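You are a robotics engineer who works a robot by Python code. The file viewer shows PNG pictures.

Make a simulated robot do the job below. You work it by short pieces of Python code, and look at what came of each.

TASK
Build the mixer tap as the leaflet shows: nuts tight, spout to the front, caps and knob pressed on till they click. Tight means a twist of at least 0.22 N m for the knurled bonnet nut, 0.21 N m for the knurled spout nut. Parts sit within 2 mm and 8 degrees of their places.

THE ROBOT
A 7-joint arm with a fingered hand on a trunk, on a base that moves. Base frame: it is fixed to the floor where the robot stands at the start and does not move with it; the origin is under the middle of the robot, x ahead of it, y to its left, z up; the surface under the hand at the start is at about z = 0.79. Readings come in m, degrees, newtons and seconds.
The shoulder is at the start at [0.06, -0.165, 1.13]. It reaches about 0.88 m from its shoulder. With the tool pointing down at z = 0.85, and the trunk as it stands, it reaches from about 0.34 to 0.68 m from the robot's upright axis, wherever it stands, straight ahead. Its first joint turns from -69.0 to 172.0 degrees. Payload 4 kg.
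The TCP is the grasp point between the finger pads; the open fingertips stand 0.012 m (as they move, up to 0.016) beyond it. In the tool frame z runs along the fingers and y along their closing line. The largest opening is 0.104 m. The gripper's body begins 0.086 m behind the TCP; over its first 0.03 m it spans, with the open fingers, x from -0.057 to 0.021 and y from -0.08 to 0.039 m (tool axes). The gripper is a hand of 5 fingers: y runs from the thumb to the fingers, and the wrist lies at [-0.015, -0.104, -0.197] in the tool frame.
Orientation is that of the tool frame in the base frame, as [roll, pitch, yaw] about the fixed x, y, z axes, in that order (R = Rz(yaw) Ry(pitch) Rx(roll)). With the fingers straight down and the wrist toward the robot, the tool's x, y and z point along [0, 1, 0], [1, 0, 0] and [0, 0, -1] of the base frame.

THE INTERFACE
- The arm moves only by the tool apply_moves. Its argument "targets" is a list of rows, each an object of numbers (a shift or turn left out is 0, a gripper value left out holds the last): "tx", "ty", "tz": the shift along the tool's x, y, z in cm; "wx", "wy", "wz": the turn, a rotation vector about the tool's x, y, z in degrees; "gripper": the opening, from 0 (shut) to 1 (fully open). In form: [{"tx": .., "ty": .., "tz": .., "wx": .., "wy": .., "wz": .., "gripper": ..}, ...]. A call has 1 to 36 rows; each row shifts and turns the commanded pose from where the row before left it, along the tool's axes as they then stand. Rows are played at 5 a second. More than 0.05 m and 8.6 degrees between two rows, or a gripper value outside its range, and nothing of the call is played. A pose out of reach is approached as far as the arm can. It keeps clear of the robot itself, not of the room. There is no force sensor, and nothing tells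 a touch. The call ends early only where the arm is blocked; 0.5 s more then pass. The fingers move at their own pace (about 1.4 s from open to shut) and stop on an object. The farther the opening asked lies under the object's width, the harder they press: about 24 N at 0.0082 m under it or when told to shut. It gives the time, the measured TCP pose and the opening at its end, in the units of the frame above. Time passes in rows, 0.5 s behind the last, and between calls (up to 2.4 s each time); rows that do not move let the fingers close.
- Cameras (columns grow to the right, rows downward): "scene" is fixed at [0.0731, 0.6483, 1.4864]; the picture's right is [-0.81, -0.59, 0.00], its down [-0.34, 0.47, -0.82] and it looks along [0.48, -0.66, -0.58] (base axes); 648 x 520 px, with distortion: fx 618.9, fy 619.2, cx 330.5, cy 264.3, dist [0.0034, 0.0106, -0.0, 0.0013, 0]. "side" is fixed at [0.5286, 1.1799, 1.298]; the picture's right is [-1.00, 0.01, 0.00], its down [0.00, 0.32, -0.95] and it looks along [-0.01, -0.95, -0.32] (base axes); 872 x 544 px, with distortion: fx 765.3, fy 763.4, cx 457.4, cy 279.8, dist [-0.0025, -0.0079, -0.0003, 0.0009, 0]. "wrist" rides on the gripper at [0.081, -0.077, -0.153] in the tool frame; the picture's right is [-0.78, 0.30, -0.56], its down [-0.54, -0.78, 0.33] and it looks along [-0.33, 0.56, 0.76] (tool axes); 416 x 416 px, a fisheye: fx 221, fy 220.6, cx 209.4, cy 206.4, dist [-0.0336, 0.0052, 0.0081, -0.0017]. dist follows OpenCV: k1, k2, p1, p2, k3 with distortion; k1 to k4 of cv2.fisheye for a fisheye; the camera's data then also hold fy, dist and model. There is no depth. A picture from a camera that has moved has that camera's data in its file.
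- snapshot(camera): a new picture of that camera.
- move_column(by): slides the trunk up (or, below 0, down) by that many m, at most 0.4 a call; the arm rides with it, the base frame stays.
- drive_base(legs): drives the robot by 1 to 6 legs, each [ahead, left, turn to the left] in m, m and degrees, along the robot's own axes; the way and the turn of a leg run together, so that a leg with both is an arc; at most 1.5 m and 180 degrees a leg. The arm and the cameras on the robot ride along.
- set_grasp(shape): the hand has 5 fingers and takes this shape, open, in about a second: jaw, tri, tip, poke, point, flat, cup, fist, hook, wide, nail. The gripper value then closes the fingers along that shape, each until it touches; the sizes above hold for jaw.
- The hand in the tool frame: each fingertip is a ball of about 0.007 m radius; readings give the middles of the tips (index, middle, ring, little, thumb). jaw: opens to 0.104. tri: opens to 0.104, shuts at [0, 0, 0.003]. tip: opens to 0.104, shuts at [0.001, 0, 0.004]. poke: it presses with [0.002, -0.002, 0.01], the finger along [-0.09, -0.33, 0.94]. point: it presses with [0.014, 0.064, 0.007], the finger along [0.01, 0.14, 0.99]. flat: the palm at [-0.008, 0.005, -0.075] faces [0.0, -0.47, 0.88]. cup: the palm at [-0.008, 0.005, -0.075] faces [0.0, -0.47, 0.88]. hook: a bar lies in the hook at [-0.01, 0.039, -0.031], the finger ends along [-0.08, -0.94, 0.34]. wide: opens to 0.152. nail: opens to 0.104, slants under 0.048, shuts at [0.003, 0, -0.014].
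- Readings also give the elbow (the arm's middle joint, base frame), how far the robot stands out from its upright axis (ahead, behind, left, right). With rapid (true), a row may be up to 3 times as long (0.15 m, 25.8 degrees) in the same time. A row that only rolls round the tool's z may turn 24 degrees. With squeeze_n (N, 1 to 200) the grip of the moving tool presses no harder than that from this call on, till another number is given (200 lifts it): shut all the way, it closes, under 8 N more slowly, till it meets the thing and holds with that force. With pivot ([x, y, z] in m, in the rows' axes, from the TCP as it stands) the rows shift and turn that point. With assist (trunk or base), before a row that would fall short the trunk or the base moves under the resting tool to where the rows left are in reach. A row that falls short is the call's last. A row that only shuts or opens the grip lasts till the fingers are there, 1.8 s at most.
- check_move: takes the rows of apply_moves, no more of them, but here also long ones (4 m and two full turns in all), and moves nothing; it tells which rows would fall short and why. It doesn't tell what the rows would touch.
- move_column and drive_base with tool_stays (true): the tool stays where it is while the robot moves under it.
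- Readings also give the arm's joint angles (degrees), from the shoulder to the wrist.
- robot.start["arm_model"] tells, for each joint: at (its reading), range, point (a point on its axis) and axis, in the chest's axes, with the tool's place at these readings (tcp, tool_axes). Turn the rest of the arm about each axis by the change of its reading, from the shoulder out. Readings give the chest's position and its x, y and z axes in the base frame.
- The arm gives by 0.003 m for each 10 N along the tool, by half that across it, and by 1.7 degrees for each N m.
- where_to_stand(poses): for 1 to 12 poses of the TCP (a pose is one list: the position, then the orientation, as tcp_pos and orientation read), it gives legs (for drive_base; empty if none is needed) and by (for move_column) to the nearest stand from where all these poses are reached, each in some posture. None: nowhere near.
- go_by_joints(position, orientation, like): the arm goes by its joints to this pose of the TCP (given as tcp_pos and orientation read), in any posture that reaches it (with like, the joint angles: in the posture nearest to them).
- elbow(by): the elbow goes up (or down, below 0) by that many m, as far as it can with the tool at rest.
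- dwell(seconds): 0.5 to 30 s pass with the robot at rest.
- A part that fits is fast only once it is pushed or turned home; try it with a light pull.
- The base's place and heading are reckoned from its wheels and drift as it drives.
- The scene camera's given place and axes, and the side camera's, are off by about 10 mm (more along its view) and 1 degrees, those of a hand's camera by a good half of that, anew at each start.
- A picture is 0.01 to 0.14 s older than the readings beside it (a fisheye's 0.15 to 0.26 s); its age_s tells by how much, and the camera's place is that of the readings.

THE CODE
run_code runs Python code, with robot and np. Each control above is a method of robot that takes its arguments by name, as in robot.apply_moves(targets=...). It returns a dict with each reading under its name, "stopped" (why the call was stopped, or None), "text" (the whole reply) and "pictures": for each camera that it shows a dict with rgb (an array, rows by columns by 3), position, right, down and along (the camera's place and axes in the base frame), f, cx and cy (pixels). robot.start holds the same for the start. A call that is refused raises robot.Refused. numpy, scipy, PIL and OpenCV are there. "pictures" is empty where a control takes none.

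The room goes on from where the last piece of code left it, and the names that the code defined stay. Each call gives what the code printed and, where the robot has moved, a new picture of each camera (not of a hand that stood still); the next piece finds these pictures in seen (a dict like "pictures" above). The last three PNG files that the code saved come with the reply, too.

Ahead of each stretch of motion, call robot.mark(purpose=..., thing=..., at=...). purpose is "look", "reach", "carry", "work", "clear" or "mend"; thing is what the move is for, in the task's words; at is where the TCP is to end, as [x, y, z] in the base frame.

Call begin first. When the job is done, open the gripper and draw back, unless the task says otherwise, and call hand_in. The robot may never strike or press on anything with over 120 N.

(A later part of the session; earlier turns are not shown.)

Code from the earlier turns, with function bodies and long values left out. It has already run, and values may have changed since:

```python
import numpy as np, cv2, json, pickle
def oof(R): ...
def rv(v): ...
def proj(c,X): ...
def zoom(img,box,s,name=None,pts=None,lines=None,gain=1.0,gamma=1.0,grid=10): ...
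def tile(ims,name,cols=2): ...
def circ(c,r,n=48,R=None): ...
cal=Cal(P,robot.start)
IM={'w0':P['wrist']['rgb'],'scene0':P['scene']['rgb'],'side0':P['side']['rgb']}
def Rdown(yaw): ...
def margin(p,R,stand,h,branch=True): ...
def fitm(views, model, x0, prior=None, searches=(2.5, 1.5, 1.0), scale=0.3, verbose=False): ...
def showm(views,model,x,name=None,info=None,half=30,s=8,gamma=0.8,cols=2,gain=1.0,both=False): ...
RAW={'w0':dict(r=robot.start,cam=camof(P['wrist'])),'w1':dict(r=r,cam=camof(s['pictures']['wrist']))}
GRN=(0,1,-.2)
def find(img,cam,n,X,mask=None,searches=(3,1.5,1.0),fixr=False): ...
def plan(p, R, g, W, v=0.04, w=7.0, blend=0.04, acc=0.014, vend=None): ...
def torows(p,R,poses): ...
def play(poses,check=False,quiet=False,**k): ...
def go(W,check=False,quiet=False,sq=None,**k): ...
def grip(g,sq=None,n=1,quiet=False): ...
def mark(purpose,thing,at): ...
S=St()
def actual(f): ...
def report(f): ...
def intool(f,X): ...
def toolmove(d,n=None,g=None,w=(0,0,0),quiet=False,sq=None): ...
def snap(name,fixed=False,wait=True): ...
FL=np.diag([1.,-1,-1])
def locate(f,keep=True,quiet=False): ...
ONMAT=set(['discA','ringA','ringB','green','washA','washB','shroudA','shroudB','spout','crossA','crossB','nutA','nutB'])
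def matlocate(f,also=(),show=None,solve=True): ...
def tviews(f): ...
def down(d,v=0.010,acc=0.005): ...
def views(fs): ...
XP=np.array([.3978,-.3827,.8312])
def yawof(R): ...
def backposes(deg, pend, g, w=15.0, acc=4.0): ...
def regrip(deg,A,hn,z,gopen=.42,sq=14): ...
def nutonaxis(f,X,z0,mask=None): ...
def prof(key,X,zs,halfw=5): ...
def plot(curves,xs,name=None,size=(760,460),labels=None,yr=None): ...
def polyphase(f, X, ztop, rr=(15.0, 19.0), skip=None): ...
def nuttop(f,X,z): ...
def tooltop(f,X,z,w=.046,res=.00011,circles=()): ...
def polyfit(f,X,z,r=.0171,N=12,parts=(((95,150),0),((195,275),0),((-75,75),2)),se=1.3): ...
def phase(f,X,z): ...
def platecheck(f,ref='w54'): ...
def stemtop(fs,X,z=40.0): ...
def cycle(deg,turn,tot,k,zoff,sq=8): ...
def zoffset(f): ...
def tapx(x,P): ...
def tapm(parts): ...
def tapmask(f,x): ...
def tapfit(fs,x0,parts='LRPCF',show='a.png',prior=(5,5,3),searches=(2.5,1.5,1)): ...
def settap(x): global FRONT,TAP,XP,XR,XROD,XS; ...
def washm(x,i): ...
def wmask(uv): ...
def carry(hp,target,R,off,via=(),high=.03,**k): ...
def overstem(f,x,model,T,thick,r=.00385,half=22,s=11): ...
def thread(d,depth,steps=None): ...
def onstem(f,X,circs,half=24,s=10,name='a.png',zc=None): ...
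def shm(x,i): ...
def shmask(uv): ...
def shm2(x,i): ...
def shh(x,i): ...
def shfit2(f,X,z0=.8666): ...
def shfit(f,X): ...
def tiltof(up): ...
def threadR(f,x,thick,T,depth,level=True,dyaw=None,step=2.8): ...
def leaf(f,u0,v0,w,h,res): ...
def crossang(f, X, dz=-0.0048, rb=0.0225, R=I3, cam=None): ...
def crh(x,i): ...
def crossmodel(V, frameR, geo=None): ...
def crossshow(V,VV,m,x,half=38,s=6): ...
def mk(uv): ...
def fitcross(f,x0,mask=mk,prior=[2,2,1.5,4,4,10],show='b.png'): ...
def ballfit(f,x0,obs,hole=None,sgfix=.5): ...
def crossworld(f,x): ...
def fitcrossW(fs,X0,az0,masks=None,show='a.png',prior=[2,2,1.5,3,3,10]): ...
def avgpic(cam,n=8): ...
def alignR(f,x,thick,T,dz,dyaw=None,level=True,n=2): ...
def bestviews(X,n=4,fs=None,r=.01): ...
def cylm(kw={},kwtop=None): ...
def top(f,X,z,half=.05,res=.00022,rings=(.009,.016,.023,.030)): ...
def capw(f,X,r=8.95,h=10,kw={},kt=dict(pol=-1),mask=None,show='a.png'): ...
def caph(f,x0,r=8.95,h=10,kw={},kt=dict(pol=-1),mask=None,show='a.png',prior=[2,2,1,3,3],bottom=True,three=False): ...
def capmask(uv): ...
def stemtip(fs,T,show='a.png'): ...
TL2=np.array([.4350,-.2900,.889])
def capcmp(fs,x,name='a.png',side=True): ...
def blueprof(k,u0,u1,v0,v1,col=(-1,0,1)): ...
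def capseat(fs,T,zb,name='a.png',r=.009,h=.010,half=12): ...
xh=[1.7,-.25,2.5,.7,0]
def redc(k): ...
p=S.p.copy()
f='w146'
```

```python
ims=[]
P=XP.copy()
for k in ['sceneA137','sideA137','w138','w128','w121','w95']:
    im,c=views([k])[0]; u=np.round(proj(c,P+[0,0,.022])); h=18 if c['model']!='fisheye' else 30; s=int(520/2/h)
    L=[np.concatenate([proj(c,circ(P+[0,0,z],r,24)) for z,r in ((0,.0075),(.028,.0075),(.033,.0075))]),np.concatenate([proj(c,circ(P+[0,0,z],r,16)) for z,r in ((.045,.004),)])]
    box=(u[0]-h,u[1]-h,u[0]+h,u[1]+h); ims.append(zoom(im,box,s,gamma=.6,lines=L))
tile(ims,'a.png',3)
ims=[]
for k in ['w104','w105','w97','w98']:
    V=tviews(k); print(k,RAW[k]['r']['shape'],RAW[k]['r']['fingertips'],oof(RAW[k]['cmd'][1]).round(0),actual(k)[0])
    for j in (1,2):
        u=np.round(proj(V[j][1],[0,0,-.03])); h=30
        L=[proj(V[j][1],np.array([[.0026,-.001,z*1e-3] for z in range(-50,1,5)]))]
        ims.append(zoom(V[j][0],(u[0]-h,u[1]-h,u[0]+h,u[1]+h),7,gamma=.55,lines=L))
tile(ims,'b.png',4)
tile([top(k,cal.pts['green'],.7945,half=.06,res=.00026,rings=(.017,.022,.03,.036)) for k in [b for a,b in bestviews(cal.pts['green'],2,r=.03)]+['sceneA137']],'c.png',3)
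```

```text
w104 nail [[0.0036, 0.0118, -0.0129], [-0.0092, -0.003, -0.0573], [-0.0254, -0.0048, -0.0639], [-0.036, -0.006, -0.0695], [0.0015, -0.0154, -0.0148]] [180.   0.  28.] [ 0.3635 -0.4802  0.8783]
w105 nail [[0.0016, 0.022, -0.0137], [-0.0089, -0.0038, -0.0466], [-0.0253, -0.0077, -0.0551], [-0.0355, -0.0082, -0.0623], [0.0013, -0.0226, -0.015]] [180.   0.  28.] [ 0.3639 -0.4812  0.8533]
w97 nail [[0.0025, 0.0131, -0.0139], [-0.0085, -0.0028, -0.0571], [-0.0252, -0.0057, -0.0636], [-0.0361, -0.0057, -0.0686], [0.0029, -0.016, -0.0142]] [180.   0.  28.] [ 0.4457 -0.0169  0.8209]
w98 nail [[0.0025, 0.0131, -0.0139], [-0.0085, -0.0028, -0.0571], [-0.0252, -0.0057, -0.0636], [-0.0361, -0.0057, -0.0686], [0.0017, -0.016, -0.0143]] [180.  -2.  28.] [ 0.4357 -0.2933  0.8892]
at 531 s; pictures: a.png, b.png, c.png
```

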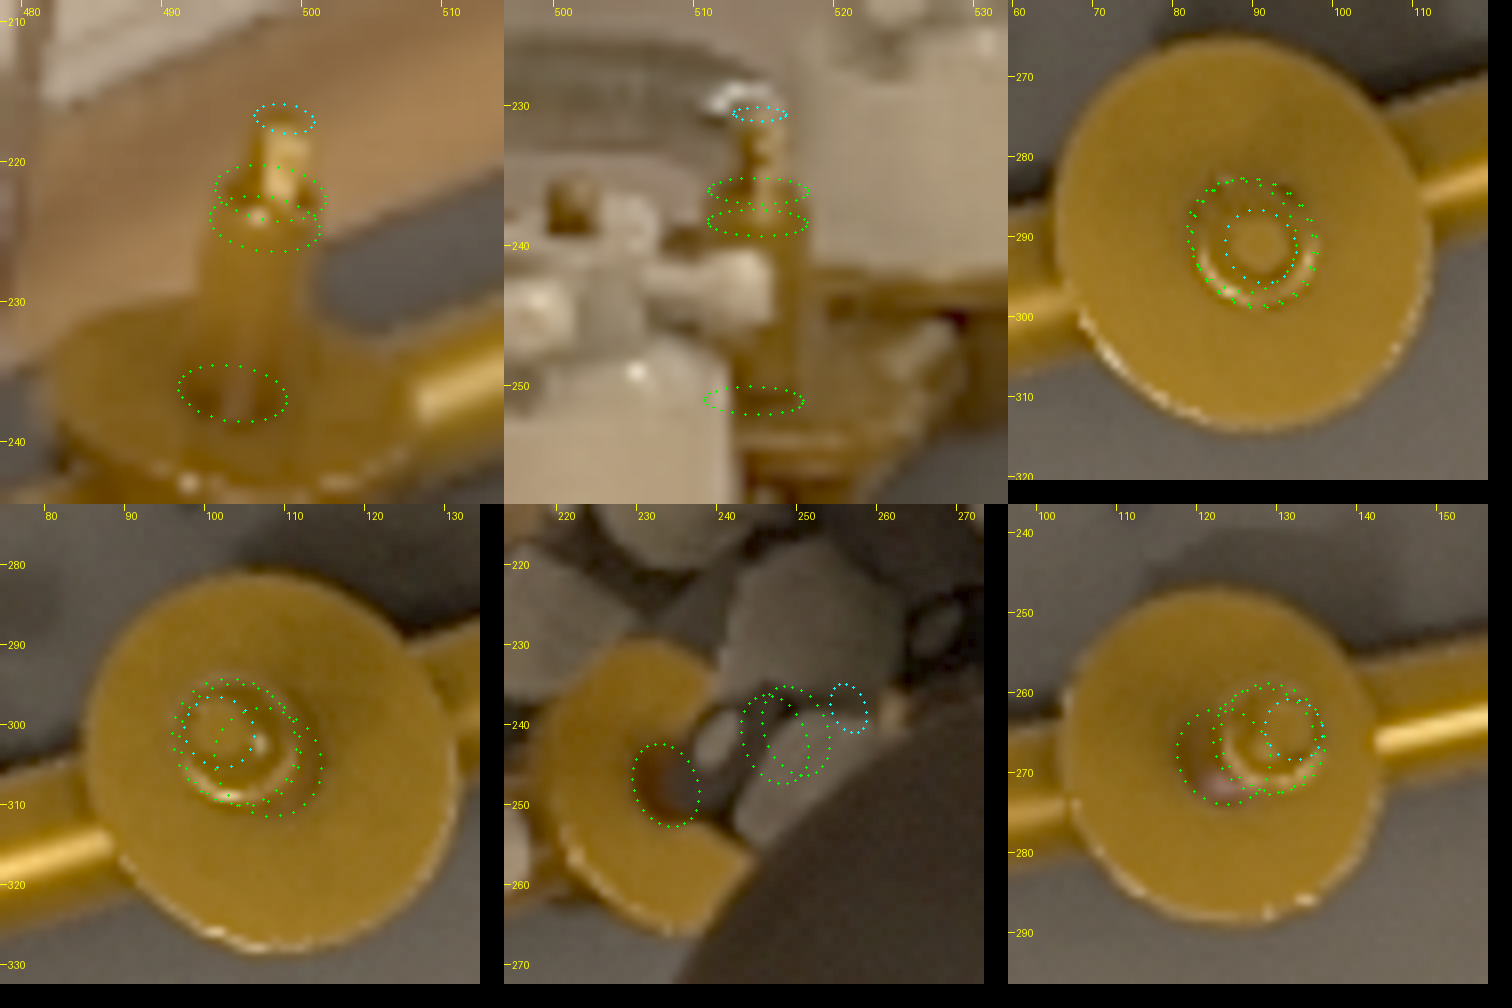

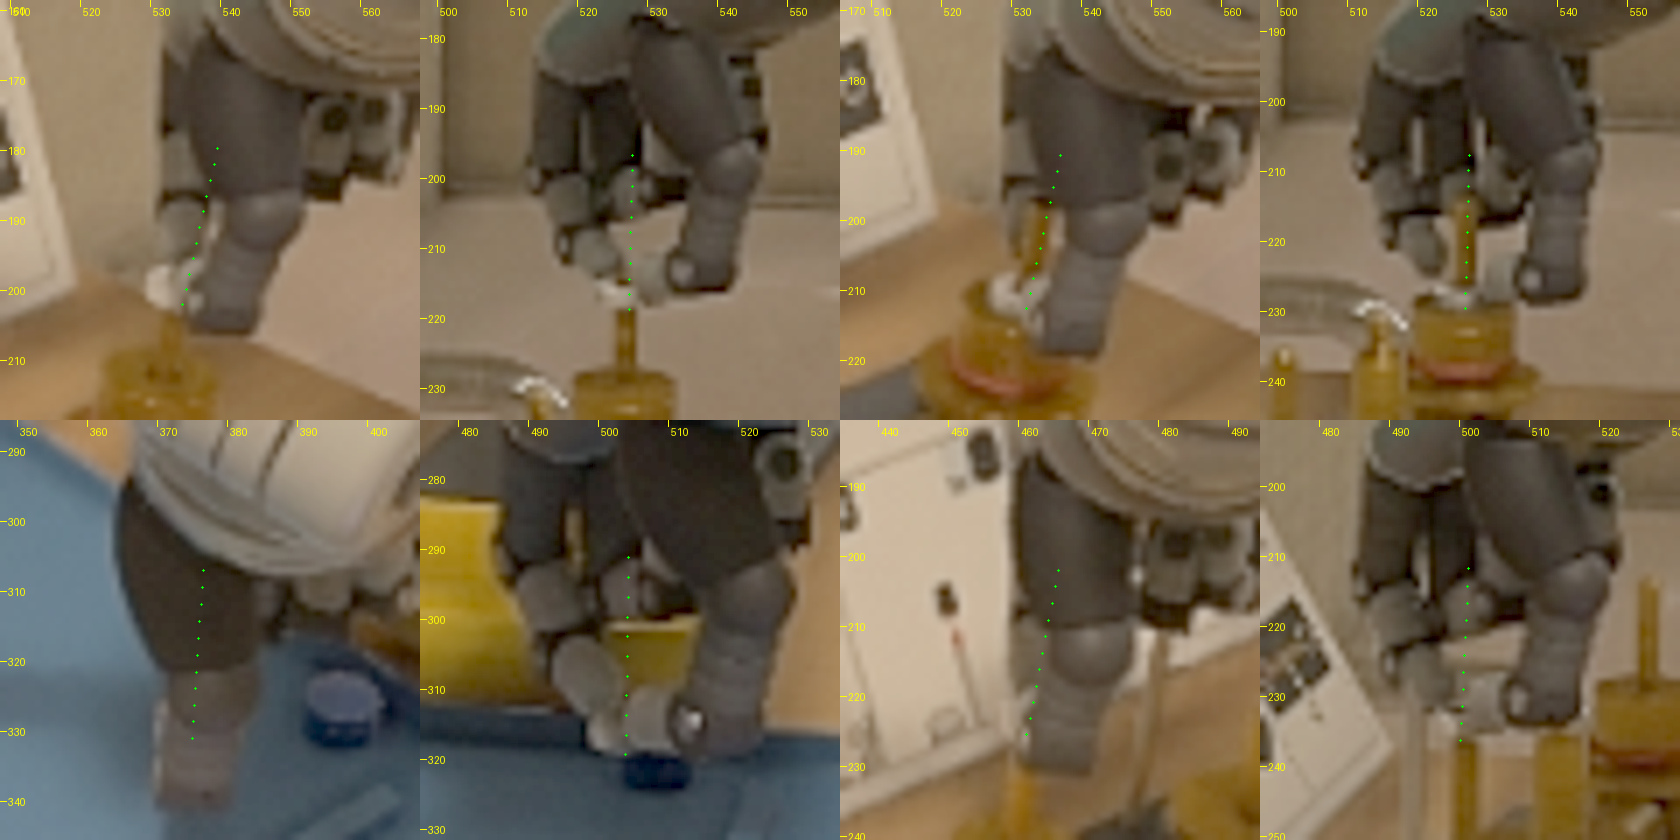

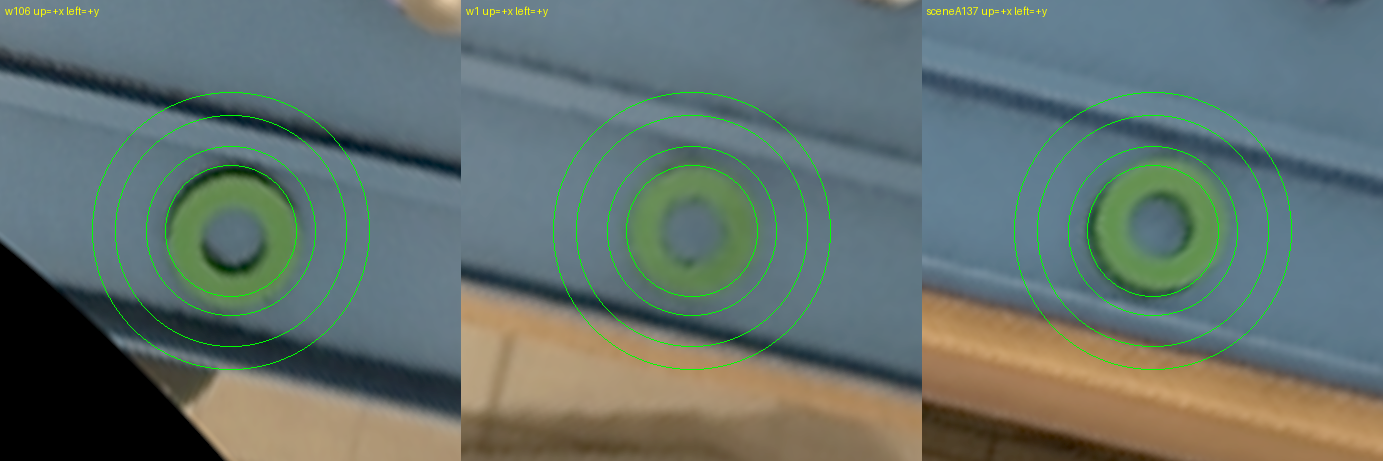

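```python
for k in RAW:
    r=RAW[k]['r']
    if r.get('shape')=='nail' and k in cal.frames:
        pa,Ra=actual(k); ft=r['fingertips']; print(k,pa,round(oof(Ra)[2]),'g',round(RAW[k]['cmd'][2],2),'w',r['width'],'idx',ft[0],'mid',ft[1],'th',ft[4],'zoff',round(zoffset(k),1))
XG=cal.pts['green']
for y in (-22,-12.5,0,10): print(y,margin(XG,Rdown(y),(0.0167,0.164,0),1.128),margin(XP+[0,0,.005],Rdown(y),(0.0167,0.164,0),1.128)[0])
```

```text
Traceback (most recent call last):
  File "code210", line 4, in <module>
    pa,Ra=actual(k); ft=r['fingertips']; print(k,pa,round(oof(Ra)[2]),'g',round(RAW[k]['cmd'][2],2),'w',r['width'],'idx',ft[0],'mid',ft[1],'th',ft[4],'zoff',round(zoffset(k),1))
                                                                                ~~~~~~^^^^^^^
KeyError: 'cmd'
at 531 s; pictures: none, as the robot has not moved
```

```python
for k in RAW:
    r=RAW[k]['r']
    if r.get('shape')=='nail' and k in cal.frames and 'cmd' in RAW[k]:
        pa,Ra=actual(k); ft=r['fingertips']; print(k,pa,round(oof(Ra)[2]),'g',round(RAW[k]['cmd'][2],2),'w',r['width'],'idx',ft[0],'mid',ft[1],'th',ft[4],'zoff',round(zoffset(k),1))
XG=cal.pts['green']
for y in (-22,-12.5,0,10): print(y,margin(XG,Rdown(y),(0.0167,0.164,0),1.128),margin(XP+[0,0,.005],Rdown(y),(0.0167,0.164,0),1.128)[0])
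```

```text
w2 [ 0.5971 -0.0871  0.8538] 55 g 0.27 w 0.0286 idx [0.002, 0.0223, -0.0145] mid [-0.0091, -0.0035, -0.047] th [0.0016, -0.0218, -0.0155] zoff 1.9
w3 [ 0.5905 -0.0879  0.7922] 62 g 0.27 w 0.0286 idx [0.002, 0.0223, -0.0145] mid [-0.0091, -0.0035, -0.047] th [0.0016, -0.0218, -0.0155] zoff 4.4
w4 [ 0.5921 -0.0887  0.7879] 62 g 0.27 w 0.0292 idx [0.0022, 0.0213, -0.013] mid [-0.0091, -0.0035, -0.047] th [0.0016, -0.0218, -0.0155] zoff 5.7
w6 [ 0.5941 -0.0893  0.8145] 62 g 0.0 w 0.0122 idx [0.0027, 0.0119, -0.0142] mid [-0.0092, -0.0041, -0.0551] th [0.0032, -0.016, -0.0142] zoff 0.2
w6b [ 0.5943 -0.0898  0.8167] 62 g 0.0 w 0.0122 idx [0.0027, 0.0119, -0.0142] mid [-0.0092, -0.0028, -0.0567] th [0.0032, -0.016, -0.0142] zoff 2.4
w7 [ 0.436  -0.2877  0.8802] 45 g 0.0 w 0.0121 idx [0.0027, 0.0119, -0.0142] mid [-0.0092, -0.0028, -0.0567] th [0.0032, -0.0146, -0.0147] zoff 1.5
w8 [ 0.4352 -0.2912  0.8485] 45 g 0.0 w 0.011 idx [0.0027, 0.0124, -0.0138] mid [-0.0092, -0.0028, -0.0567] th [0.0016, -0.0147, -0.0145] zoff 2.5
w9 [ 0.4349 -0.2924  0.8441] 45 g 0.0 w 0.0118 idx [0.0027, 0.0124, -0.0138] mid [-0.0092, -0.0028, -0.0567] th [0.0016, -0.0147, -0.0145] zoff 2.4
w10 [ 0.435  -0.2921  0.8431] 45 g 0.0 w 0.0119 idx [0.0032, 0.0132, -0.0141] mid [-0.0092, -0.0028, -0.0567] th [0.0015, -0.0151, -0.0148] zoff 2.6
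w11 [ 0.435  -0.2918  0.8416] 45 g 0.25 w 0.0272 idx [0.0022, 0.0207, -0.0136] mid [-0.0081, -0.0033, -0.0469] th [0.0017, -0.0206, -0.0155] zoff 1.1
w12 [0.6435 0.0715 0.8027] 118 g 0.27 w 0.0279 idx [0.0022, 0.0207, -0.0136] mid [-0.0081, -0.0033, -0.0469] th [0.0024, -0.0223, -0.014] zoff 3.0
w13 [0.6442 0.0734 0.7882] 118 g 0 w 0.0121 idx [0.0024, 0.013, -0.0136] mid [-0.008, -0.0028, -0.0568] th [0.0033, -0.0148, -0.0153] zoff 4.2
w14 [0.645  0.0738 0.8179] 118 g 0.0 w 0.012 idx [0.003, 0.0131, -0.0149] mid [-0.0081, -0.0009, -0.0571] th [0.0033, -0.0148, -0.0153] zoff 1.9
w15 [ 0.3575 -0.477   0.8758] 40 g 0.0 w 0.011 idx [0.0024, 0.0126, -0.013] mid [-0.0081, -0.0009, -0.0571] th [0.0033, -0.0148, -0.0153] zoff 4.5
w16 [ 0.3605 -0.4783  0.8465] 40 g 0.0 w 0.011 idx [0.0024, 0.0126, -0.013] mid [-0.0081, -0.0009, -0.0571] th [0.0033, -0.0148, -0.0153] zoff 4.4
w17 [ 0.36   -0.4775  0.8434] 40 g 0.0 w 0.0115 idx [0.0026, 0.0118, -0.0136] mid [-0.0081, -0.0009, -0.0571] th [0.0033, -0.0148, -0.0153] zoff 3.7
w18 [ 0.3603 -0.4773  0.8428] 40 g 0.25 w 0.0257 idx [0.0018, 0.0197, -0.0143] mid [-0.0082, -0.0034, -0.0471] th [0.0019, -0.0208, -0.0151] zoff 3.1
w32 [ 0.5223 -0.0539  0.8084] 62 g 0.44 w 0.0446 idx [0.0012, 0.0302, -0.0142] mid [-0.0092, -0.0043, -0.0473] th [0.0005, -0.0314, -0.0138] zoff 3.4
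w33 [ 0.5218 -0.0526  0.7865] 62 g 0 w 0.0316 idx [0.0024, 0.0171, -0.0143] mid [-0.0092, -0.0043, -0.0473] th [0.0025, -0.0284, -0.0144] zoff 2.4
w34 [ 0.5213 -0.0523  0.8178] 62 g 0.0 w 0.0283 idx [0.0034, 0.0195, -0.0125] mid [-0.0091, -0.0031, -0.056] th [0.0014, -0.0257, -0.0137] zoff 1.7
w35 [ 0.4352 -0.2936  0.873 ] 45 g 0.0 w 0.0282 idx [0.0034, 0.0195, -0.0125] mid [-0.0091, -0.0031, -0.056] th [0.0009, -0.0256, -0.0141] zoff 3.5
w36 [ 0.434  -0.2953  0.847 ] 45 g 0.0 w 0.0282 idx [0.0034, 0.0195, -0.0125] mid [-0.0091, -0.0031, -0.056] th [0.0009, -0.0256, -0.0141] zoff 4.1
w37 [ 0.435  -0.2946  0.8383] 45 g 0 w 0.0287 idx [0.0033, 0.0187, -0.0128] mid [-0.0091, -0.0031, -0.056] th [0.0011, -0.0263, -0.0141] zoff 3.5
w38 [ 0.435  -0.2939  0.8333] 45 g 0.42 w 0.043 idx [0.0014, 0.0289, -0.0145] mid [-0.0088, -0.004, -0.0466] th [0.0009, -0.0303, -0.0145] zoff 4.0
w39 [0.5242 0.0308 0.8048] 52 g 0.43 w 0.0438 idx [0.001, 0.0296, -0.0145] mid [-0.0088, -0.004, -0.0466] th [0.0009, -0.0303, -0.0145] zoff 2.7
w40 [0.5235 0.0328 0.7869] 52 g 0 w 0.0296 idx [0.0019, 0.0209, -0.014] mid [-0.0093, -0.003, -0.0547] th [0.0014, -0.0237, -0.0148] zoff 3.1
w41 [0.5227 0.0317 0.8183] 52 g 0.0 w 0.0294 idx [0.0016, 0.0216, -0.0148] mid [-0.009, -0.0034, -0.0566] th [0.0014, -0.0237, -0.0148] zoff 2.5
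w42 [ 0.3592 -0.4777  0.8462] 40 g 0.0 w 0.0293 idx [0.0025, 0.021, -0.0143] mid [-0.009, -0.0034, -0.0566] th [0.001, -0.0232, -0.0146] zoff 3.8
w43 [ 0.3582 -0.4786  0.837 ] 40 g 0 w 0.0306 idx [0.0021, 0.0211, -0.0147] mid [-0.009, -0.0034, -0.0566] th [0.001, -0.0232, -0.0146] zoff 8.6
w44 [ 0.3592 -0.4769  0.8511] 40 g 0 w 0.0289 idx [0.0018, 0.0207, -0.0144] mid [-0.009, -0.0034, -0.0566] th [0.0021, -0.0231, -0.0153] zoff 3.1
w45 [ 0.3597 -0.4759  0.8441] 40 g 0 w 0.0286 idx [0.0018, 0.0207, -0.0144] mid [-0.009, -0.0034, -0.0566] th [0.0021, -0.0231, -0.0153] zoff 3.7
w46 [ 0.3578 -0.4766  0.8444] 40 g 0.0 w 0.0285 idx [0.0018, 0.0207, -0.0144] mid [-0.009, -0.0034, -0.0566] th [0.0021, -0.0231, -0.0153] zoff 3.9
w47 [ 0.3579 -0.4767  0.8434] 40 g 0 w 0.0292 idx [0.0021, 0.0208, -0.014] mid [-0.009, -0.0034, -0.0566] th [0.0021, -0.0231, -0.0153] zoff 6.8
w48 [ 0.3585 -0.4783  0.8396] 40 g 0 w 0.0289 idx [0.002, 0.021, -0.0136] mid [-0.009, -0.0034, -0.0566] th [0.0021, -0.0231, -0.0153] zoff 3.5
w49 [ 0.359  -0.4781  0.8323] 40 g 0.42 w 0.0439 idx [0.0012, 0.0296, -0.0134] mid [-0.0092, -0.0043, -0.0471] th [0.0013, -0.029, -0.0145] zoff 3.8
w95 [ 0.3777 -0.4239  0.9556] 30 g 1.0 w 0.0929 idx [-0.0004, 0.058, 0.0025] mid [-0.0093, -0.0028, -0.0453] th [-0.0005, -0.0594, 0.0021] zoff 12.6
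w96 [ 0.4467 -0.0154  0.8138] 28 g 0.28 w 0.03 idx [0.0018, 0.022, -0.0133] mid [-0.0092, -0.0044, -0.0469] th [0.0025, -0.0228, -0.0148] zoff 9.2
w97 [ 0.4457 -0.0169  0.8209] 28 g 0.0 w 0.0119 idx [0.0025, 0.0131, -0.0139] mid [-0.0085, -0.0028, -0.0571] th [0.0029, -0.016, -0.0142] zoff 11.1
w98 [ 0.4357 -0.2933  0.8892] 28 g 0.0 w 0.0125 idx [0.0025, 0.0131, -0.0139] mid [-0.0085, -0.0028, -0.0571] th [0.0017, -0.016, -0.0143] zoff 11.7
w99 [ 0.4362 -0.2922  0.8786] 28 g 0.0 w 0.0125 idx [0.0025, 0.0131, -0.0139] mid [-0.0085, -0.0028, -0.0571] th [0.0017, -0.016, -0.0143] zoff 11.6
w100 [ 0.4358 -0.2918  0.8536] 28 g 0.28 w 0.0293 idx [0.0014, 0.0224, -0.0144] mid [-0.0083, -0.0046, -0.0477] th [0.0018, -0.0228, -0.0152] zoff 11.6
w101 [ 0.5846 -0.0533  0.818 ] 28 g 0.28 w 0.0294 idx [0.0014, 0.0224, -0.0144] mid [-0.0087, -0.0039, -0.0466] th [0.0018, -0.0228, -0.0152] zoff 12.4
w102 [ 0.5843 -0.0546  0.8189] 28 g 0.0 w 0.0113 idx [0.0035, 0.0136, -0.013] mid [-0.0092, -0.003, -0.0573] th [0.002, -0.015, -0.0154] zoff 10.7
w103 [ 0.3632 -0.4811  0.8888] 28 g 0.0 w 0.0112 idx [0.0036, 0.0118, -0.0129] mid [-0.0092, -0.003, -0.0573] th [0.0015, -0.0154, -0.0148] zoff 12.1
w104 [ 0.3635 -0.4802  0.8783] 28 g 0.0 w 0.0111 idx [0.0036, 0.0118, -0.0129] mid [-0.0092, -0.003, -0.0573] th [0.0015, -0.0154, -0.0148] zoff 12.1
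w105 [ 0.3639 -0.4812  0.8533] 28 g 0.28 w 0.0299 idx [0.0016, 0.022, -0.0137] mid [-0.0089, -0.0038, -0.0466] th [0.0013, -0.0226, -0.015] zoff 12.1
-22 (np.float64(21.415816361399663), array([  97.5475,    5.5068, -122.5212,   94.4099,  -73.6333,   93.5842,   14.2359])) 29.065542232171595
-12.5 (np.float64(21.52122854250399), array([  98.292 ,    4.9523, -123.0243,   97.4283,  -78.1896,   93.4788,    9.1682])) 35.294534258142264
0 (np.float64(22.209785066771644), array([  99.34  ,    4.6272, -123.8051,  101.8008,  -84.5445,   92.7902,    2.6689])) 38.20477736855361
10 (np.float64(22.46508626452018), array([ 100.1969,    4.7149, -124.5349,  105.5169,  -89.9554,   91.8524,   -2.4397])) 35.94376728502701
at 531 s; pictures: none, as the robot has not moved
```

```python
for e in S.log:
    r=e['r']
    if r.get('shape')=='nail' and r['tcp_pos'][2]<.83 and r['tcp_pos'][1]>-.15:
        print(r['t'],r['tcp_pos'],'cmd',e['cmd'][0].round(4),'g',round(e['cmd'][2],2),'off',round((r['tcp_pos'][2]-e['cmd'][0][2])*1e3,1),'w',r['width'],r['fingertips'][0],r['fingertips'][4])
for k in ('w33','w34','w40','w41'):
    pa,Ra=actual(k); print(k,'act',pa,'read',RAW[k]['r']['tcp_pos'],cal.dp[k].round(2))
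ims=[]
for k in ('w32','w33','w34'):
    ims.append(zoom(IM[k],(180,205,260,290),6,gamma=.6))
for k in ('w33','w34','w40'):
    if 'side'+k in IM:
        V=tviews(k); u=np.round(proj(V[2][1],[0,0,-.01])); ims.append(zoom(V[2][0],(u[0]-30,u[1]-30,u[0]+30,u[1]+30),8,gamma=.6))
tile(ims,'a.png',3)
```

```text
8.3 [0.5909, -0.0873, 0.7898] cmd [ 0.5919 -0.0883  0.7878] g 0.27 off 2.0 w 0.0286 [0.002, 0.0223, -0.0145] [0.0016, -0.0218, -0.0155]
9.0 [0.5938, -0.0882, 0.7876] cmd [ 0.5948 -0.0898  0.7823] g 0.27 off 5.3 w 0.0292 [0.0022, 0.0213, -0.013] [0.0016, -0.0218, -0.0155]
9.7 [0.5947, -0.0898, 0.7868] cmd [ 0.5948 -0.0898  0.7823] g 0 off 4.5 w 0.0193 [0.0037, 0.0149, -0.0144] [0.0014, -0.0175, -0.0154]
11.0 [0.5924, -0.0896, 0.8175] cmd [ 0.5948 -0.0898  0.8143] g 0.0 off 3.2 w 0.0122 [0.0027, 0.0119, -0.0142] [0.0032, -0.016, -0.0142]
26.7 [0.6443, 0.0714, 0.8028] cmd [0.6438 0.072  0.7997] g 0.27 off 3.1 w 0.0279 [0.0022, 0.0207, -0.0136] [0.0024, -0.0223, -0.014]
28.3 [0.6438, 0.0739, 0.7867] cmd [0.6448 0.073  0.784 ] g 0.27 off 2.7 w 0.0279 [0.0022, 0.0207, -0.0136] [0.0024, -0.0223, -0.014]
30.0 [0.6441, 0.0726, 0.7891] cmd [0.6448 0.073  0.784 ] g 0 off 5.1 w 0.0121 [0.0024, 0.013, -0.0136] [0.0033, -0.0148, -0.0153]
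31.6 [0.6447, 0.0739, 0.8183] cmd [0.6448 0.073  0.816 ] g 0.0 off 2.3 w 0.012 [0.003, 0.0131, -0.0149] [0.0033, -0.0148, -0.0153]
93.0 [0.5224, -0.0549, 0.8082] cmd [ 0.5221 -0.053   0.8051] g 0.44 off 3.1 w 0.0417 [0.0021, 0.0268, -0.0145] [0.0004, -0.0266, -0.0153]
94.7 [0.521, -0.0517, 0.7882] cmd [ 0.5216 -0.0521  0.7841] g 0.44 off 4.1 w 0.0446 [0.0012, 0.0302, -0.0142] [0.0005, -0.0314, -0.0138]
95.6 [0.521, -0.0522, 0.787] cmd [ 0.5216 -0.0521  0.7841] g 0 off 2.9 w 0.0322 [0.0022, 0.0219, -0.0142] [0.0005, -0.0262, -0.0154]
97.4 [0.5208, -0.0524, 0.8192] cmd [ 0.5216 -0.0521  0.8161] g 0.0 off 3.1 w 0.0283 [0.0034, 0.0195, -0.0125] [0.0014, -0.0257, -0.0137]
111.7 [0.5237, 0.0308, 0.8047] cmd [0.5232 0.0319 0.8021] g 0.43 off 2.6 w 0.0438 [0.001, 0.0296, -0.0145] [0.0009, -0.0303, -0.0145]
113.3 [0.5237, 0.033, 0.788] cmd [0.5231 0.032  0.7838] g 0.43 off 4.2 w 0.0438 [0.001, 0.0296, -0.0145] [0.0012, -0.0298, -0.0153]
114.6 [0.5236, 0.033, 0.7868] cmd [0.5231 0.032  0.7838] g 0 off 3.0 w 0.0302 [0.0019, 0.0209, -0.014] [0.0014, -0.0237, -0.0148]
117.1 [0.5233, 0.0316, 0.8182] cmd [0.5231 0.032  0.8158] g 0.0 off 2.4 w 0.0294 [0.0016, 0.0216, -0.0148] [0.0014, -0.0237, -0.0148]
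363.8 [0.4475, -0.0155, 0.8129] cmd [ 0.4442 -0.0155  0.8046] g 0.28 off 8.3 w 0.03 [0.0018, 0.022, -0.0133] [0.0025, -0.0228, -0.0148]
365.7 [0.4477, -0.0174, 0.7914] cmd [ 0.4428 -0.016   0.7778] g 0.28 off 13.6 w 0.03 [0.0018, 0.022, -0.0133] [0.0025, -0.0228, -0.0148]
367.7 [0.4451, -0.0175, 0.79] cmd [ 0.4428 -0.016   0.7778] g 0 off 12.2 w 0.0127 [0.0025, 0.0131, -0.0139] [0.0037, -0.0161, -0.0153]
368.9 [0.4449, -0.0169, 0.8214] cmd [ 0.4428 -0.016   0.8098] g 0.0 off 11.6 w 0.0119 [0.0025, 0.0131, -0.0139] [0.0029, -0.016, -0.0142]
381.2 [0.5834, -0.0536, 0.8183] cmd [ 0.582  -0.0523  0.8056] g 0.28 off 12.7 w 0.0294 [0.0014, 0.0224, -0.0144] [0.0018, -0.0228, -0.0152]
383.0 [0.5857, -0.0544, 0.7878] cmd [ 0.5823 -0.0523  0.7762] g 0.28 off 11.6 w 0.0294 [0.0014, 0.0224, -0.0144] [0.0018, -0.0228, -0.0152]
384.7 [0.5836, -0.0539, 0.789] cmd [ 0.5823 -0.0523  0.7762] g 0 off 12.8 w 0.0121 [0.0035, 0.0136, -0.013] [0.002, -0.015, -0.0154]
385.9 [0.5837, -0.0546, 0.819] cmd [ 0.5823 -0.0523  0.8082] g 0.0 off 10.8 w 0.0113 [0.0035, 0.0136, -0.013] [0.002, -0.015, -0.0154]
w33 act [ 0.5218 -0.0526  0.7865] read [0.5208, -0.0521, 0.7868] [ 0.47  0.02 -0.54  0.01  0.03  0.01]
w34 act [ 0.5213 -0.0523  0.8178] read [0.5208, -0.0524, 0.8191] [-0.04  0.16 -0.89  0.03  0.05 -0.02]
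w40 act [0.5235 0.0328 0.7869] read [0.5236, 0.0331, 0.7869] [-0.48 -0.16  0.49 -0.03 -0.03  0.02]
w41 act [0.5227 0.0317 0.8183] read [0.5222, 0.0309, 0.818] [ 0.34  0.18  0.07  0.03 -0.09 -0.02]
at 531 s; pictures: a.png
```

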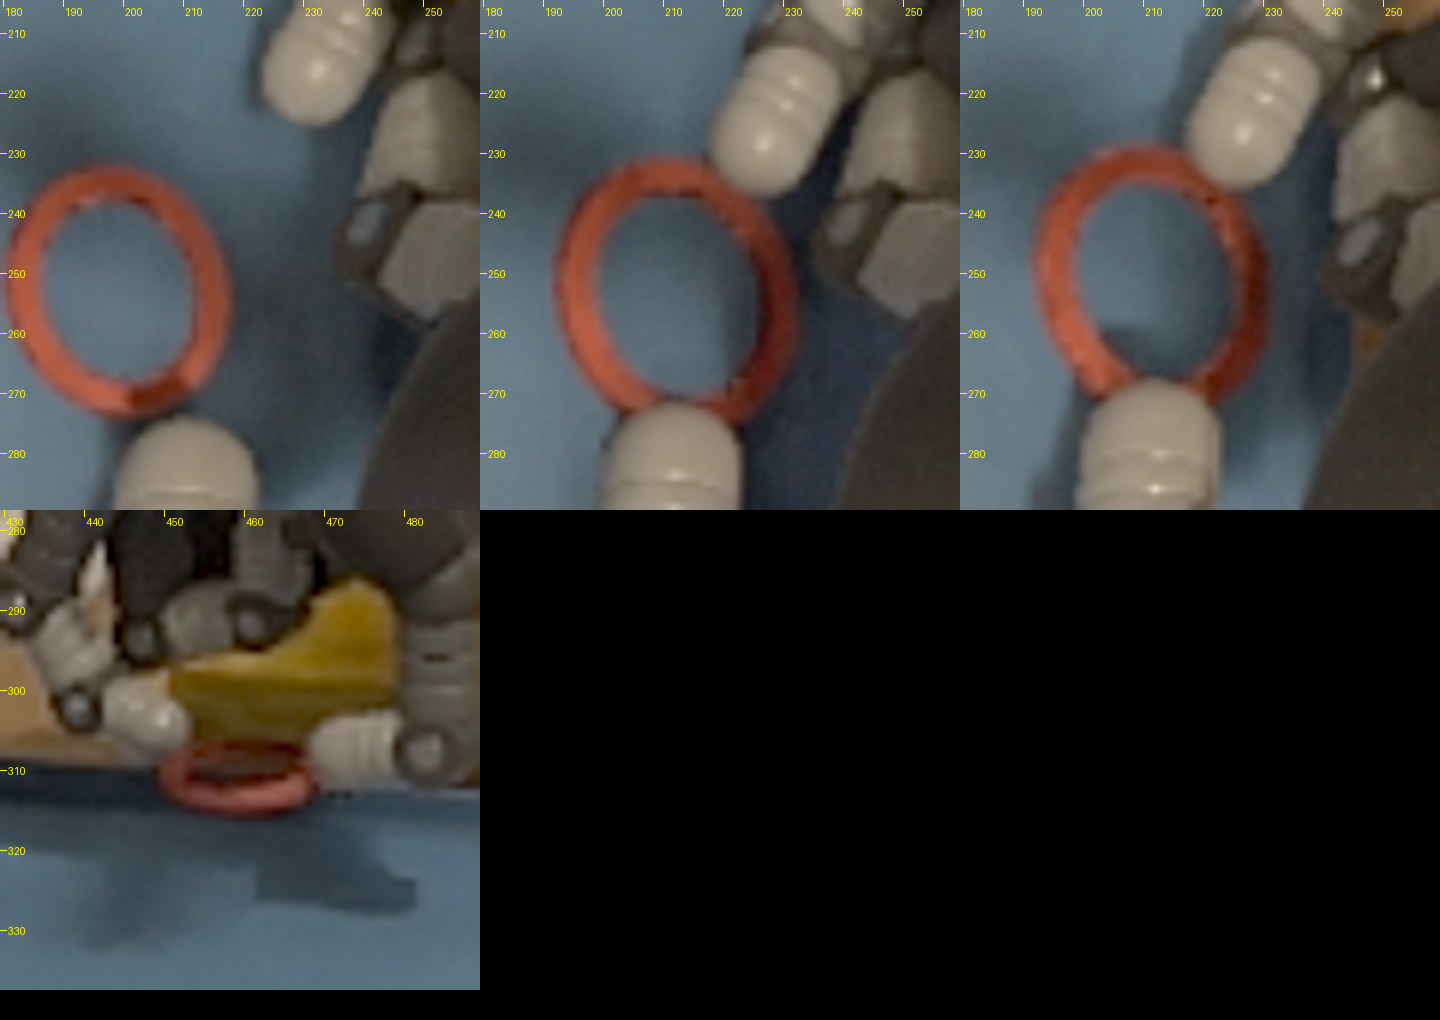

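```python
XG=cal.pts['green'].copy(); Rn=Rdown(-12.5); OFFM=np.array([2.8,-1.8,12.5])*1e-3
pg=np.r_[XG[:2],.7869]-Rn@np.array([2.8,-1,0])*1e-3
mark('reach','green ring',pg)
S.r=robot.set_grasp(shape='nail'); S.g=1.0
ph=pg+[0,0,.02]-OFFM
W=[(np.array([.432,-.18,.92]),Rdown(19),.7),(ph+[0,-.05,.05],Rdown(-9),.44),(ph+[0,-.003,.02],Rn,.43),(ph,Rn,.43)]
c=robot.check_move(targets=torows(S.p,S.R,plan(S.p,S.R,S.g,W))); print(c['text'])
if 'every row' in c['text']:
    go(W)
    snap('w147',True); f='w147'; matlocate(f,also=('green',),solve=False,show='a.png'); print(RAW[f]['r']['fingertips'])
    Xw,x,inf,m=find(IM[f],cal.cam(f),'green',XG); print('in tool',intool(f,Xw)*1e3,x)
```

```text
every row is in reach
fingertips at the last pose, as now bent (base frame): [[0.417, 0.095, 0.805], [0.42, 0.158, 0.852], [0.405, 0.164, 0.862], [0.395, 0.168, 0.869], [0.441, 0.209, 0.805]]
16 rows t 535.7 tcp [0.4275, 0.1511, 0.8075] [179.8, 0.0, -12.8] err [ 2.2 -2.6 13.1] [-0.2  0.  -0.3] w 0.047 q [94.8, 7.8, -116.9, 99.2, -81.6, 99.9, 11.6] chest 1.1291 stop None turn [170.0, -170.0] []
w147 cam-derived minus cmd [ 1.28 -2.77 12.91] [-0.12  0.05 -0.22]  reading minus cmd [ 2.48 -2.41 13.4 ] [-0.2   0.04 -0.2 ]
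w147 {'green': ([-1.1, -0.0], [16.99, 8.72], np.float64(0.26))}
w147 too few marks 0
w147 act [0.4281 0.151  0.8072] | act-cam [ 1.5  0.1 -0.1] [-0. -0. -0.] | act-read [ 0.3 -0.3 -0.6] [ 0.07  0.01 -0.02] | act-cmd [ 2.7 -2.7 12.8] [-0.12  0.05 -0.22]
[[0.0014, 0.0301, -0.0139], [-0.0089, -0.004, -0.0477], [-0.0251, -0.007, -0.0545], [-0.0361, -0.0077, -0.0622], [0.0005, -0.0301, -0.0136]]
in tool [ 2.6374 -1.8936  9.5999] [431.0384 152.2832  16.949    8.6965]
at 536 s; pictures: scene, wrist, side, a.png
```

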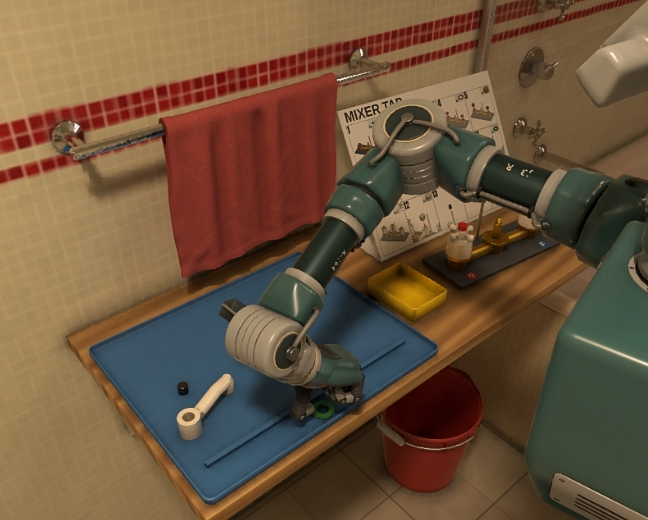

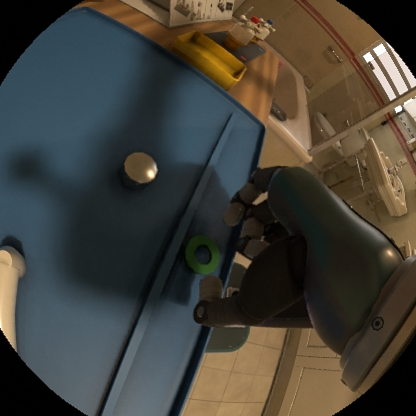

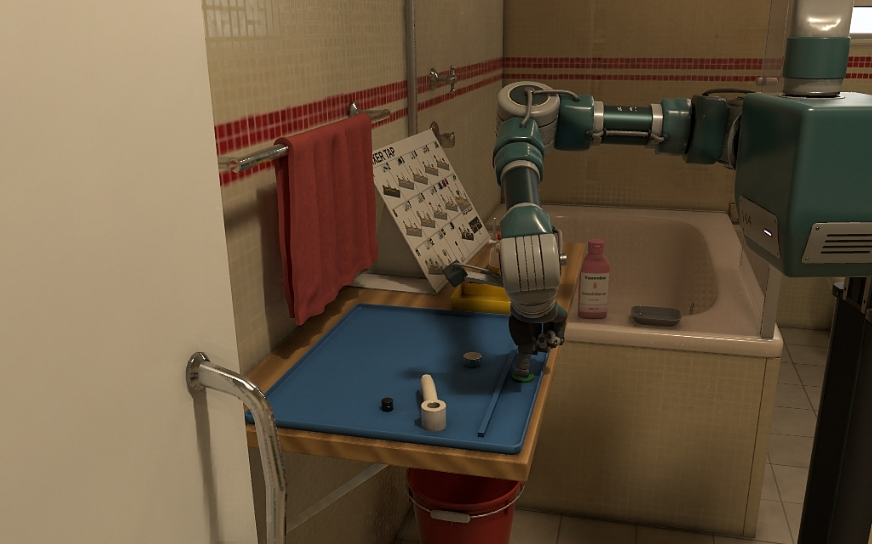

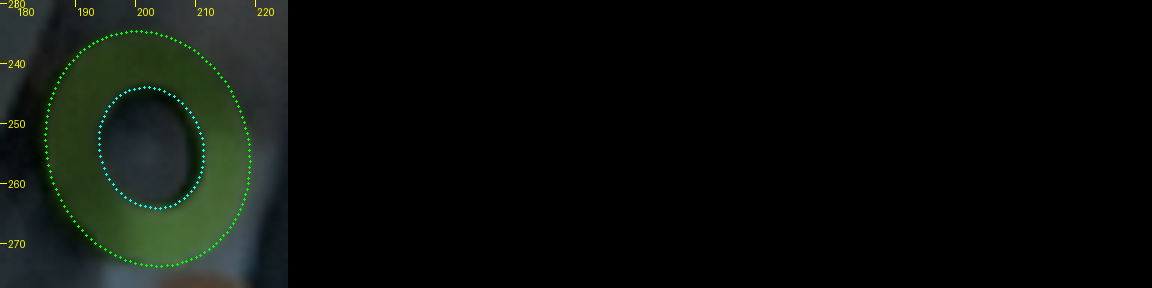

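```python
down([.3,-.9,20.7])
grip(0,sq=5,n=3)
ONMAT.discard('green')
mark('carry','green ring',[.398,-.384,.88])
toolmove([0,0,-32],4)
snap('w148',True); f='w148'; report(f); print(RAW[f]['r']['fingertips'])
def grm(x,i):
    c=np.array(x[:3])*1e-3; R=rv([x[3],x[4],0])@FL
    return c,R,[dict(r=.01695,z=0,w=GRN,pol=-1),dict(r=.0087,z=0,w=GRN,pol=1)]
def greenh(f,x0,prior=[2,2,1.5,6,6],three=True,show='a.png'):
    def m(x,i):
        c,R,E=grm(x,i)
        E=[dict(e,w=(-1,1.3,-.6)) for e in E]
        return c,R,E
    V=tviews(f); VV=[(V[0][0],V[0][1],lambda uv:(np.hypot(*(uv-[212,283]).T)>13)&(np.hypot(*(uv-[227,227]).T)>11))]
    x,inf=fitm(VV,m,x0,prior=prior,searches=(3,1.5,1)); print('green',x.round(2),inf['sd'].round(2),round(inf['rms'],2),inf['per'])
    if show: tile(showm(V[:1],m,x,half=30,s=8,gamma=.6,both=True)+showm(V[1:],m,x,half=20,s=12,gamma=.6,both=True),show,2)
    return x
xg=greenh(f,[2.4,-1,-9.5,0,0])
```

```text
4 rows t 537.9 tcp [0.4286, 0.1527, 0.7873] [179.9, 0.0, -12.7] err [ 2.8 -1.8 13.6] [-0.1  0.  -0.2] w 0.0453 q [92.7, 6.9, -118.1, 97.6, -83.3, 98.5, 11.6] chest 1.1292 stop None turn [170.0, -170.0] []
3 rows t 539.0 tcp [0.4291, 0.1523, 0.7873] [179.8, -0.1, -12.8] err [ 3.3 -2.2 13.6] [-0.2 -0.1 -0.3] w 0.0288 q [92.7, 6.9, -118.2, 97.5, -83.3, 98.6, 11.5] chest 1.1292 stop None turn [170.0, -170.0] []
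4 rows t 540.3 tcp [0.4276, 0.1532, 0.8177] [179.8, 0.0, -12.7] err [ 1.8 -1.3 12. ] [-0.2  0.  -0.2] w 0.0273 q [95.7, 7.9, -115.9, 99.6, -80.8, 100.8, 11.7] chest 1.1291 stop None turn [170.0, -170.0] []
w148 cam-derived minus cmd [ 3.82 -2.63 11.51] [-0.04 -0.02 -0.18]  reading minus cmd [ 1.79 -1.53 11.8 ] [-0.2   0.04 -0.2 ]
w148 act [0.4286 0.1524 0.8174] | act-cam [-1.   0.6  0.1] [0. 0. 0.] | act-read [ 1.  -0.6 -0.1] [ 0.15 -0.06  0.02] | act-cmd [ 2.8 -2.1 11.7] [-0.04 -0.02 -0.18]
[[0.0024, 0.0203, -0.0139], [-0.0097, -0.0038, -0.0567], [-0.0252, -0.0062, -0.0644], [-0.0373, -0.0062, -0.0709], [0.0022, -0.0237, -0.0149]]
green [ 3.36 -1.2  -8.7  -0.84 -5.62] [0.63 0.62 1.2  1.36 1.47] 0.28 [(0, 0, 93, 0.04), (0, 1, 23, -0.92)]
at 541 s; pictures: scene, wrist, side, a.png
```

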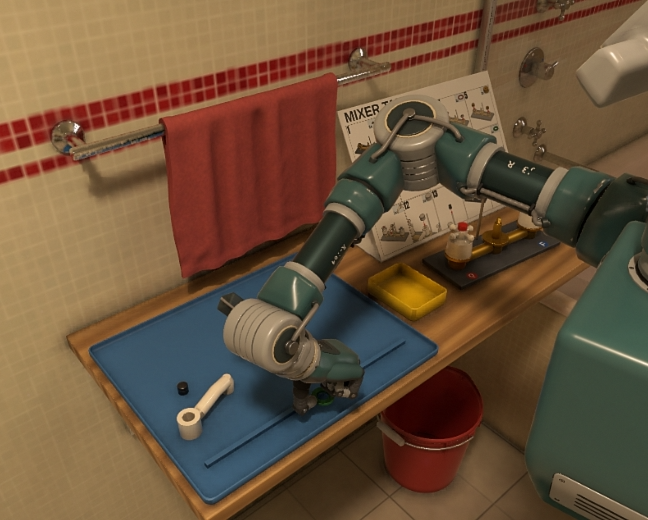

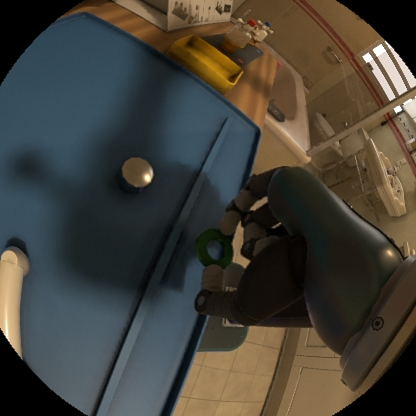

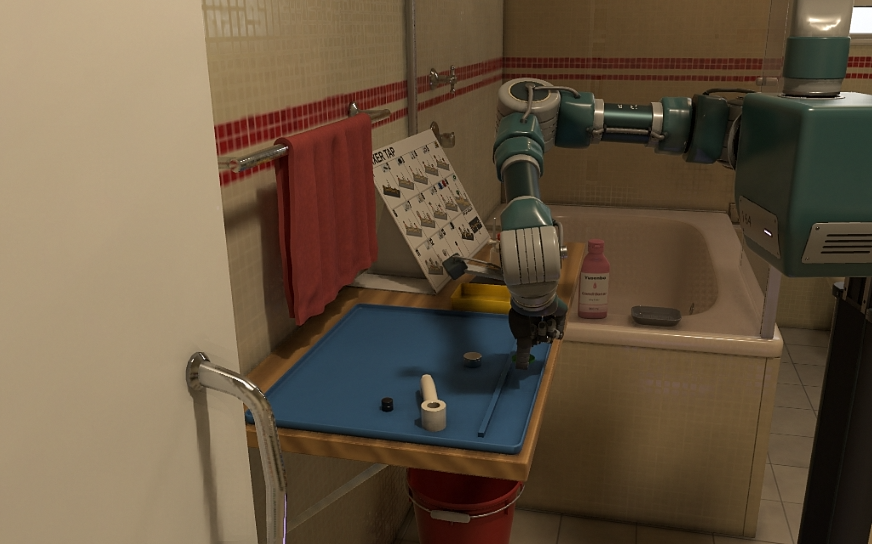

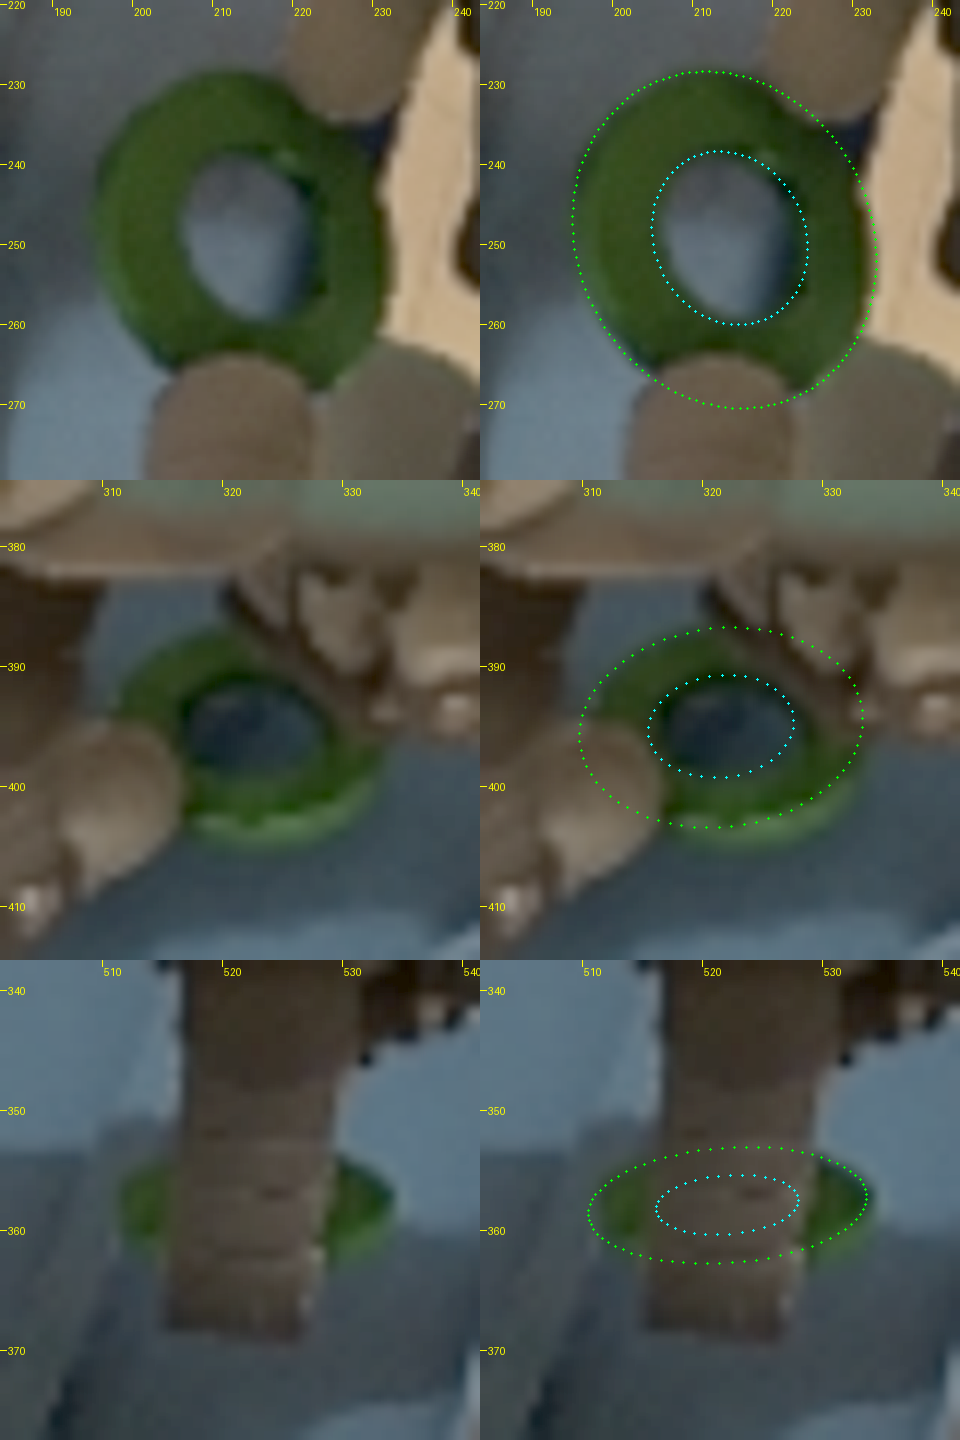

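```python
hp=np.array([2.7,-1.2,-6.8]); Rn=Rdown(3); OFFP=np.array([2.0,-2.0,12.7])*1e-3
tgt=np.r_[XP[:2],.8675]; p0=S.p.copy()
W=carry(hp,tgt,Rn,OFFP,via=[(p0+[0,-.04,.06],),(np.array([.40,-.2,.915]),Rdown(-3)),(np.array([.396,-.36,.915]),Rn)],high=.045)
c=robot.check_move(targets=torows(S.p,S.R,plan(S.p,S.R,S.g,W,blend=.025))); print(c['text'],W[-2:])
PP=plan(S.p,S.R,S.g,W,blend=.025); print(np.array([q[0] for q in PP[-10:]]))
```

```text
every row is in reach
fingertips at the last pose, as now bent (base frame): [[0.401, -0.405, 0.875], [0.389, -0.382, 0.918], [0.373, -0.38, 0.925], [0.361, -0.381, 0.931], [0.399, -0.362, 0.876]] [(array([ 0.3962, -0.3831,  0.893 ]), array([[ 0.9986,  0.0523,  0.    ],
       [ 0.0523, -0.9986, -0.    ],
       [-0.    ,  0.    , -1.    ]])), (array([ 0.3962, -0.3831,  0.848 ]),)]
[[ 0.4046 -0.1434  0.9061]
 [ 0.4016 -0.1812  0.912 ]
 [ 0.3995 -0.2191  0.915 ]
 [ 0.3986 -0.2571  0.915 ]
 [ 0.3976 -0.2952  0.915 ]
 [ 0.3967 -0.3332  0.915 ]
 [ 0.3961 -0.3682  0.9069]
 [ 0.3962 -0.3831  0.878 ]
 [ 0.3962 -0.3831  0.8562]
 [ 0.3962 -0.3831  0.848 ]]
at 541 s; pictures: scene, wrist, side
```

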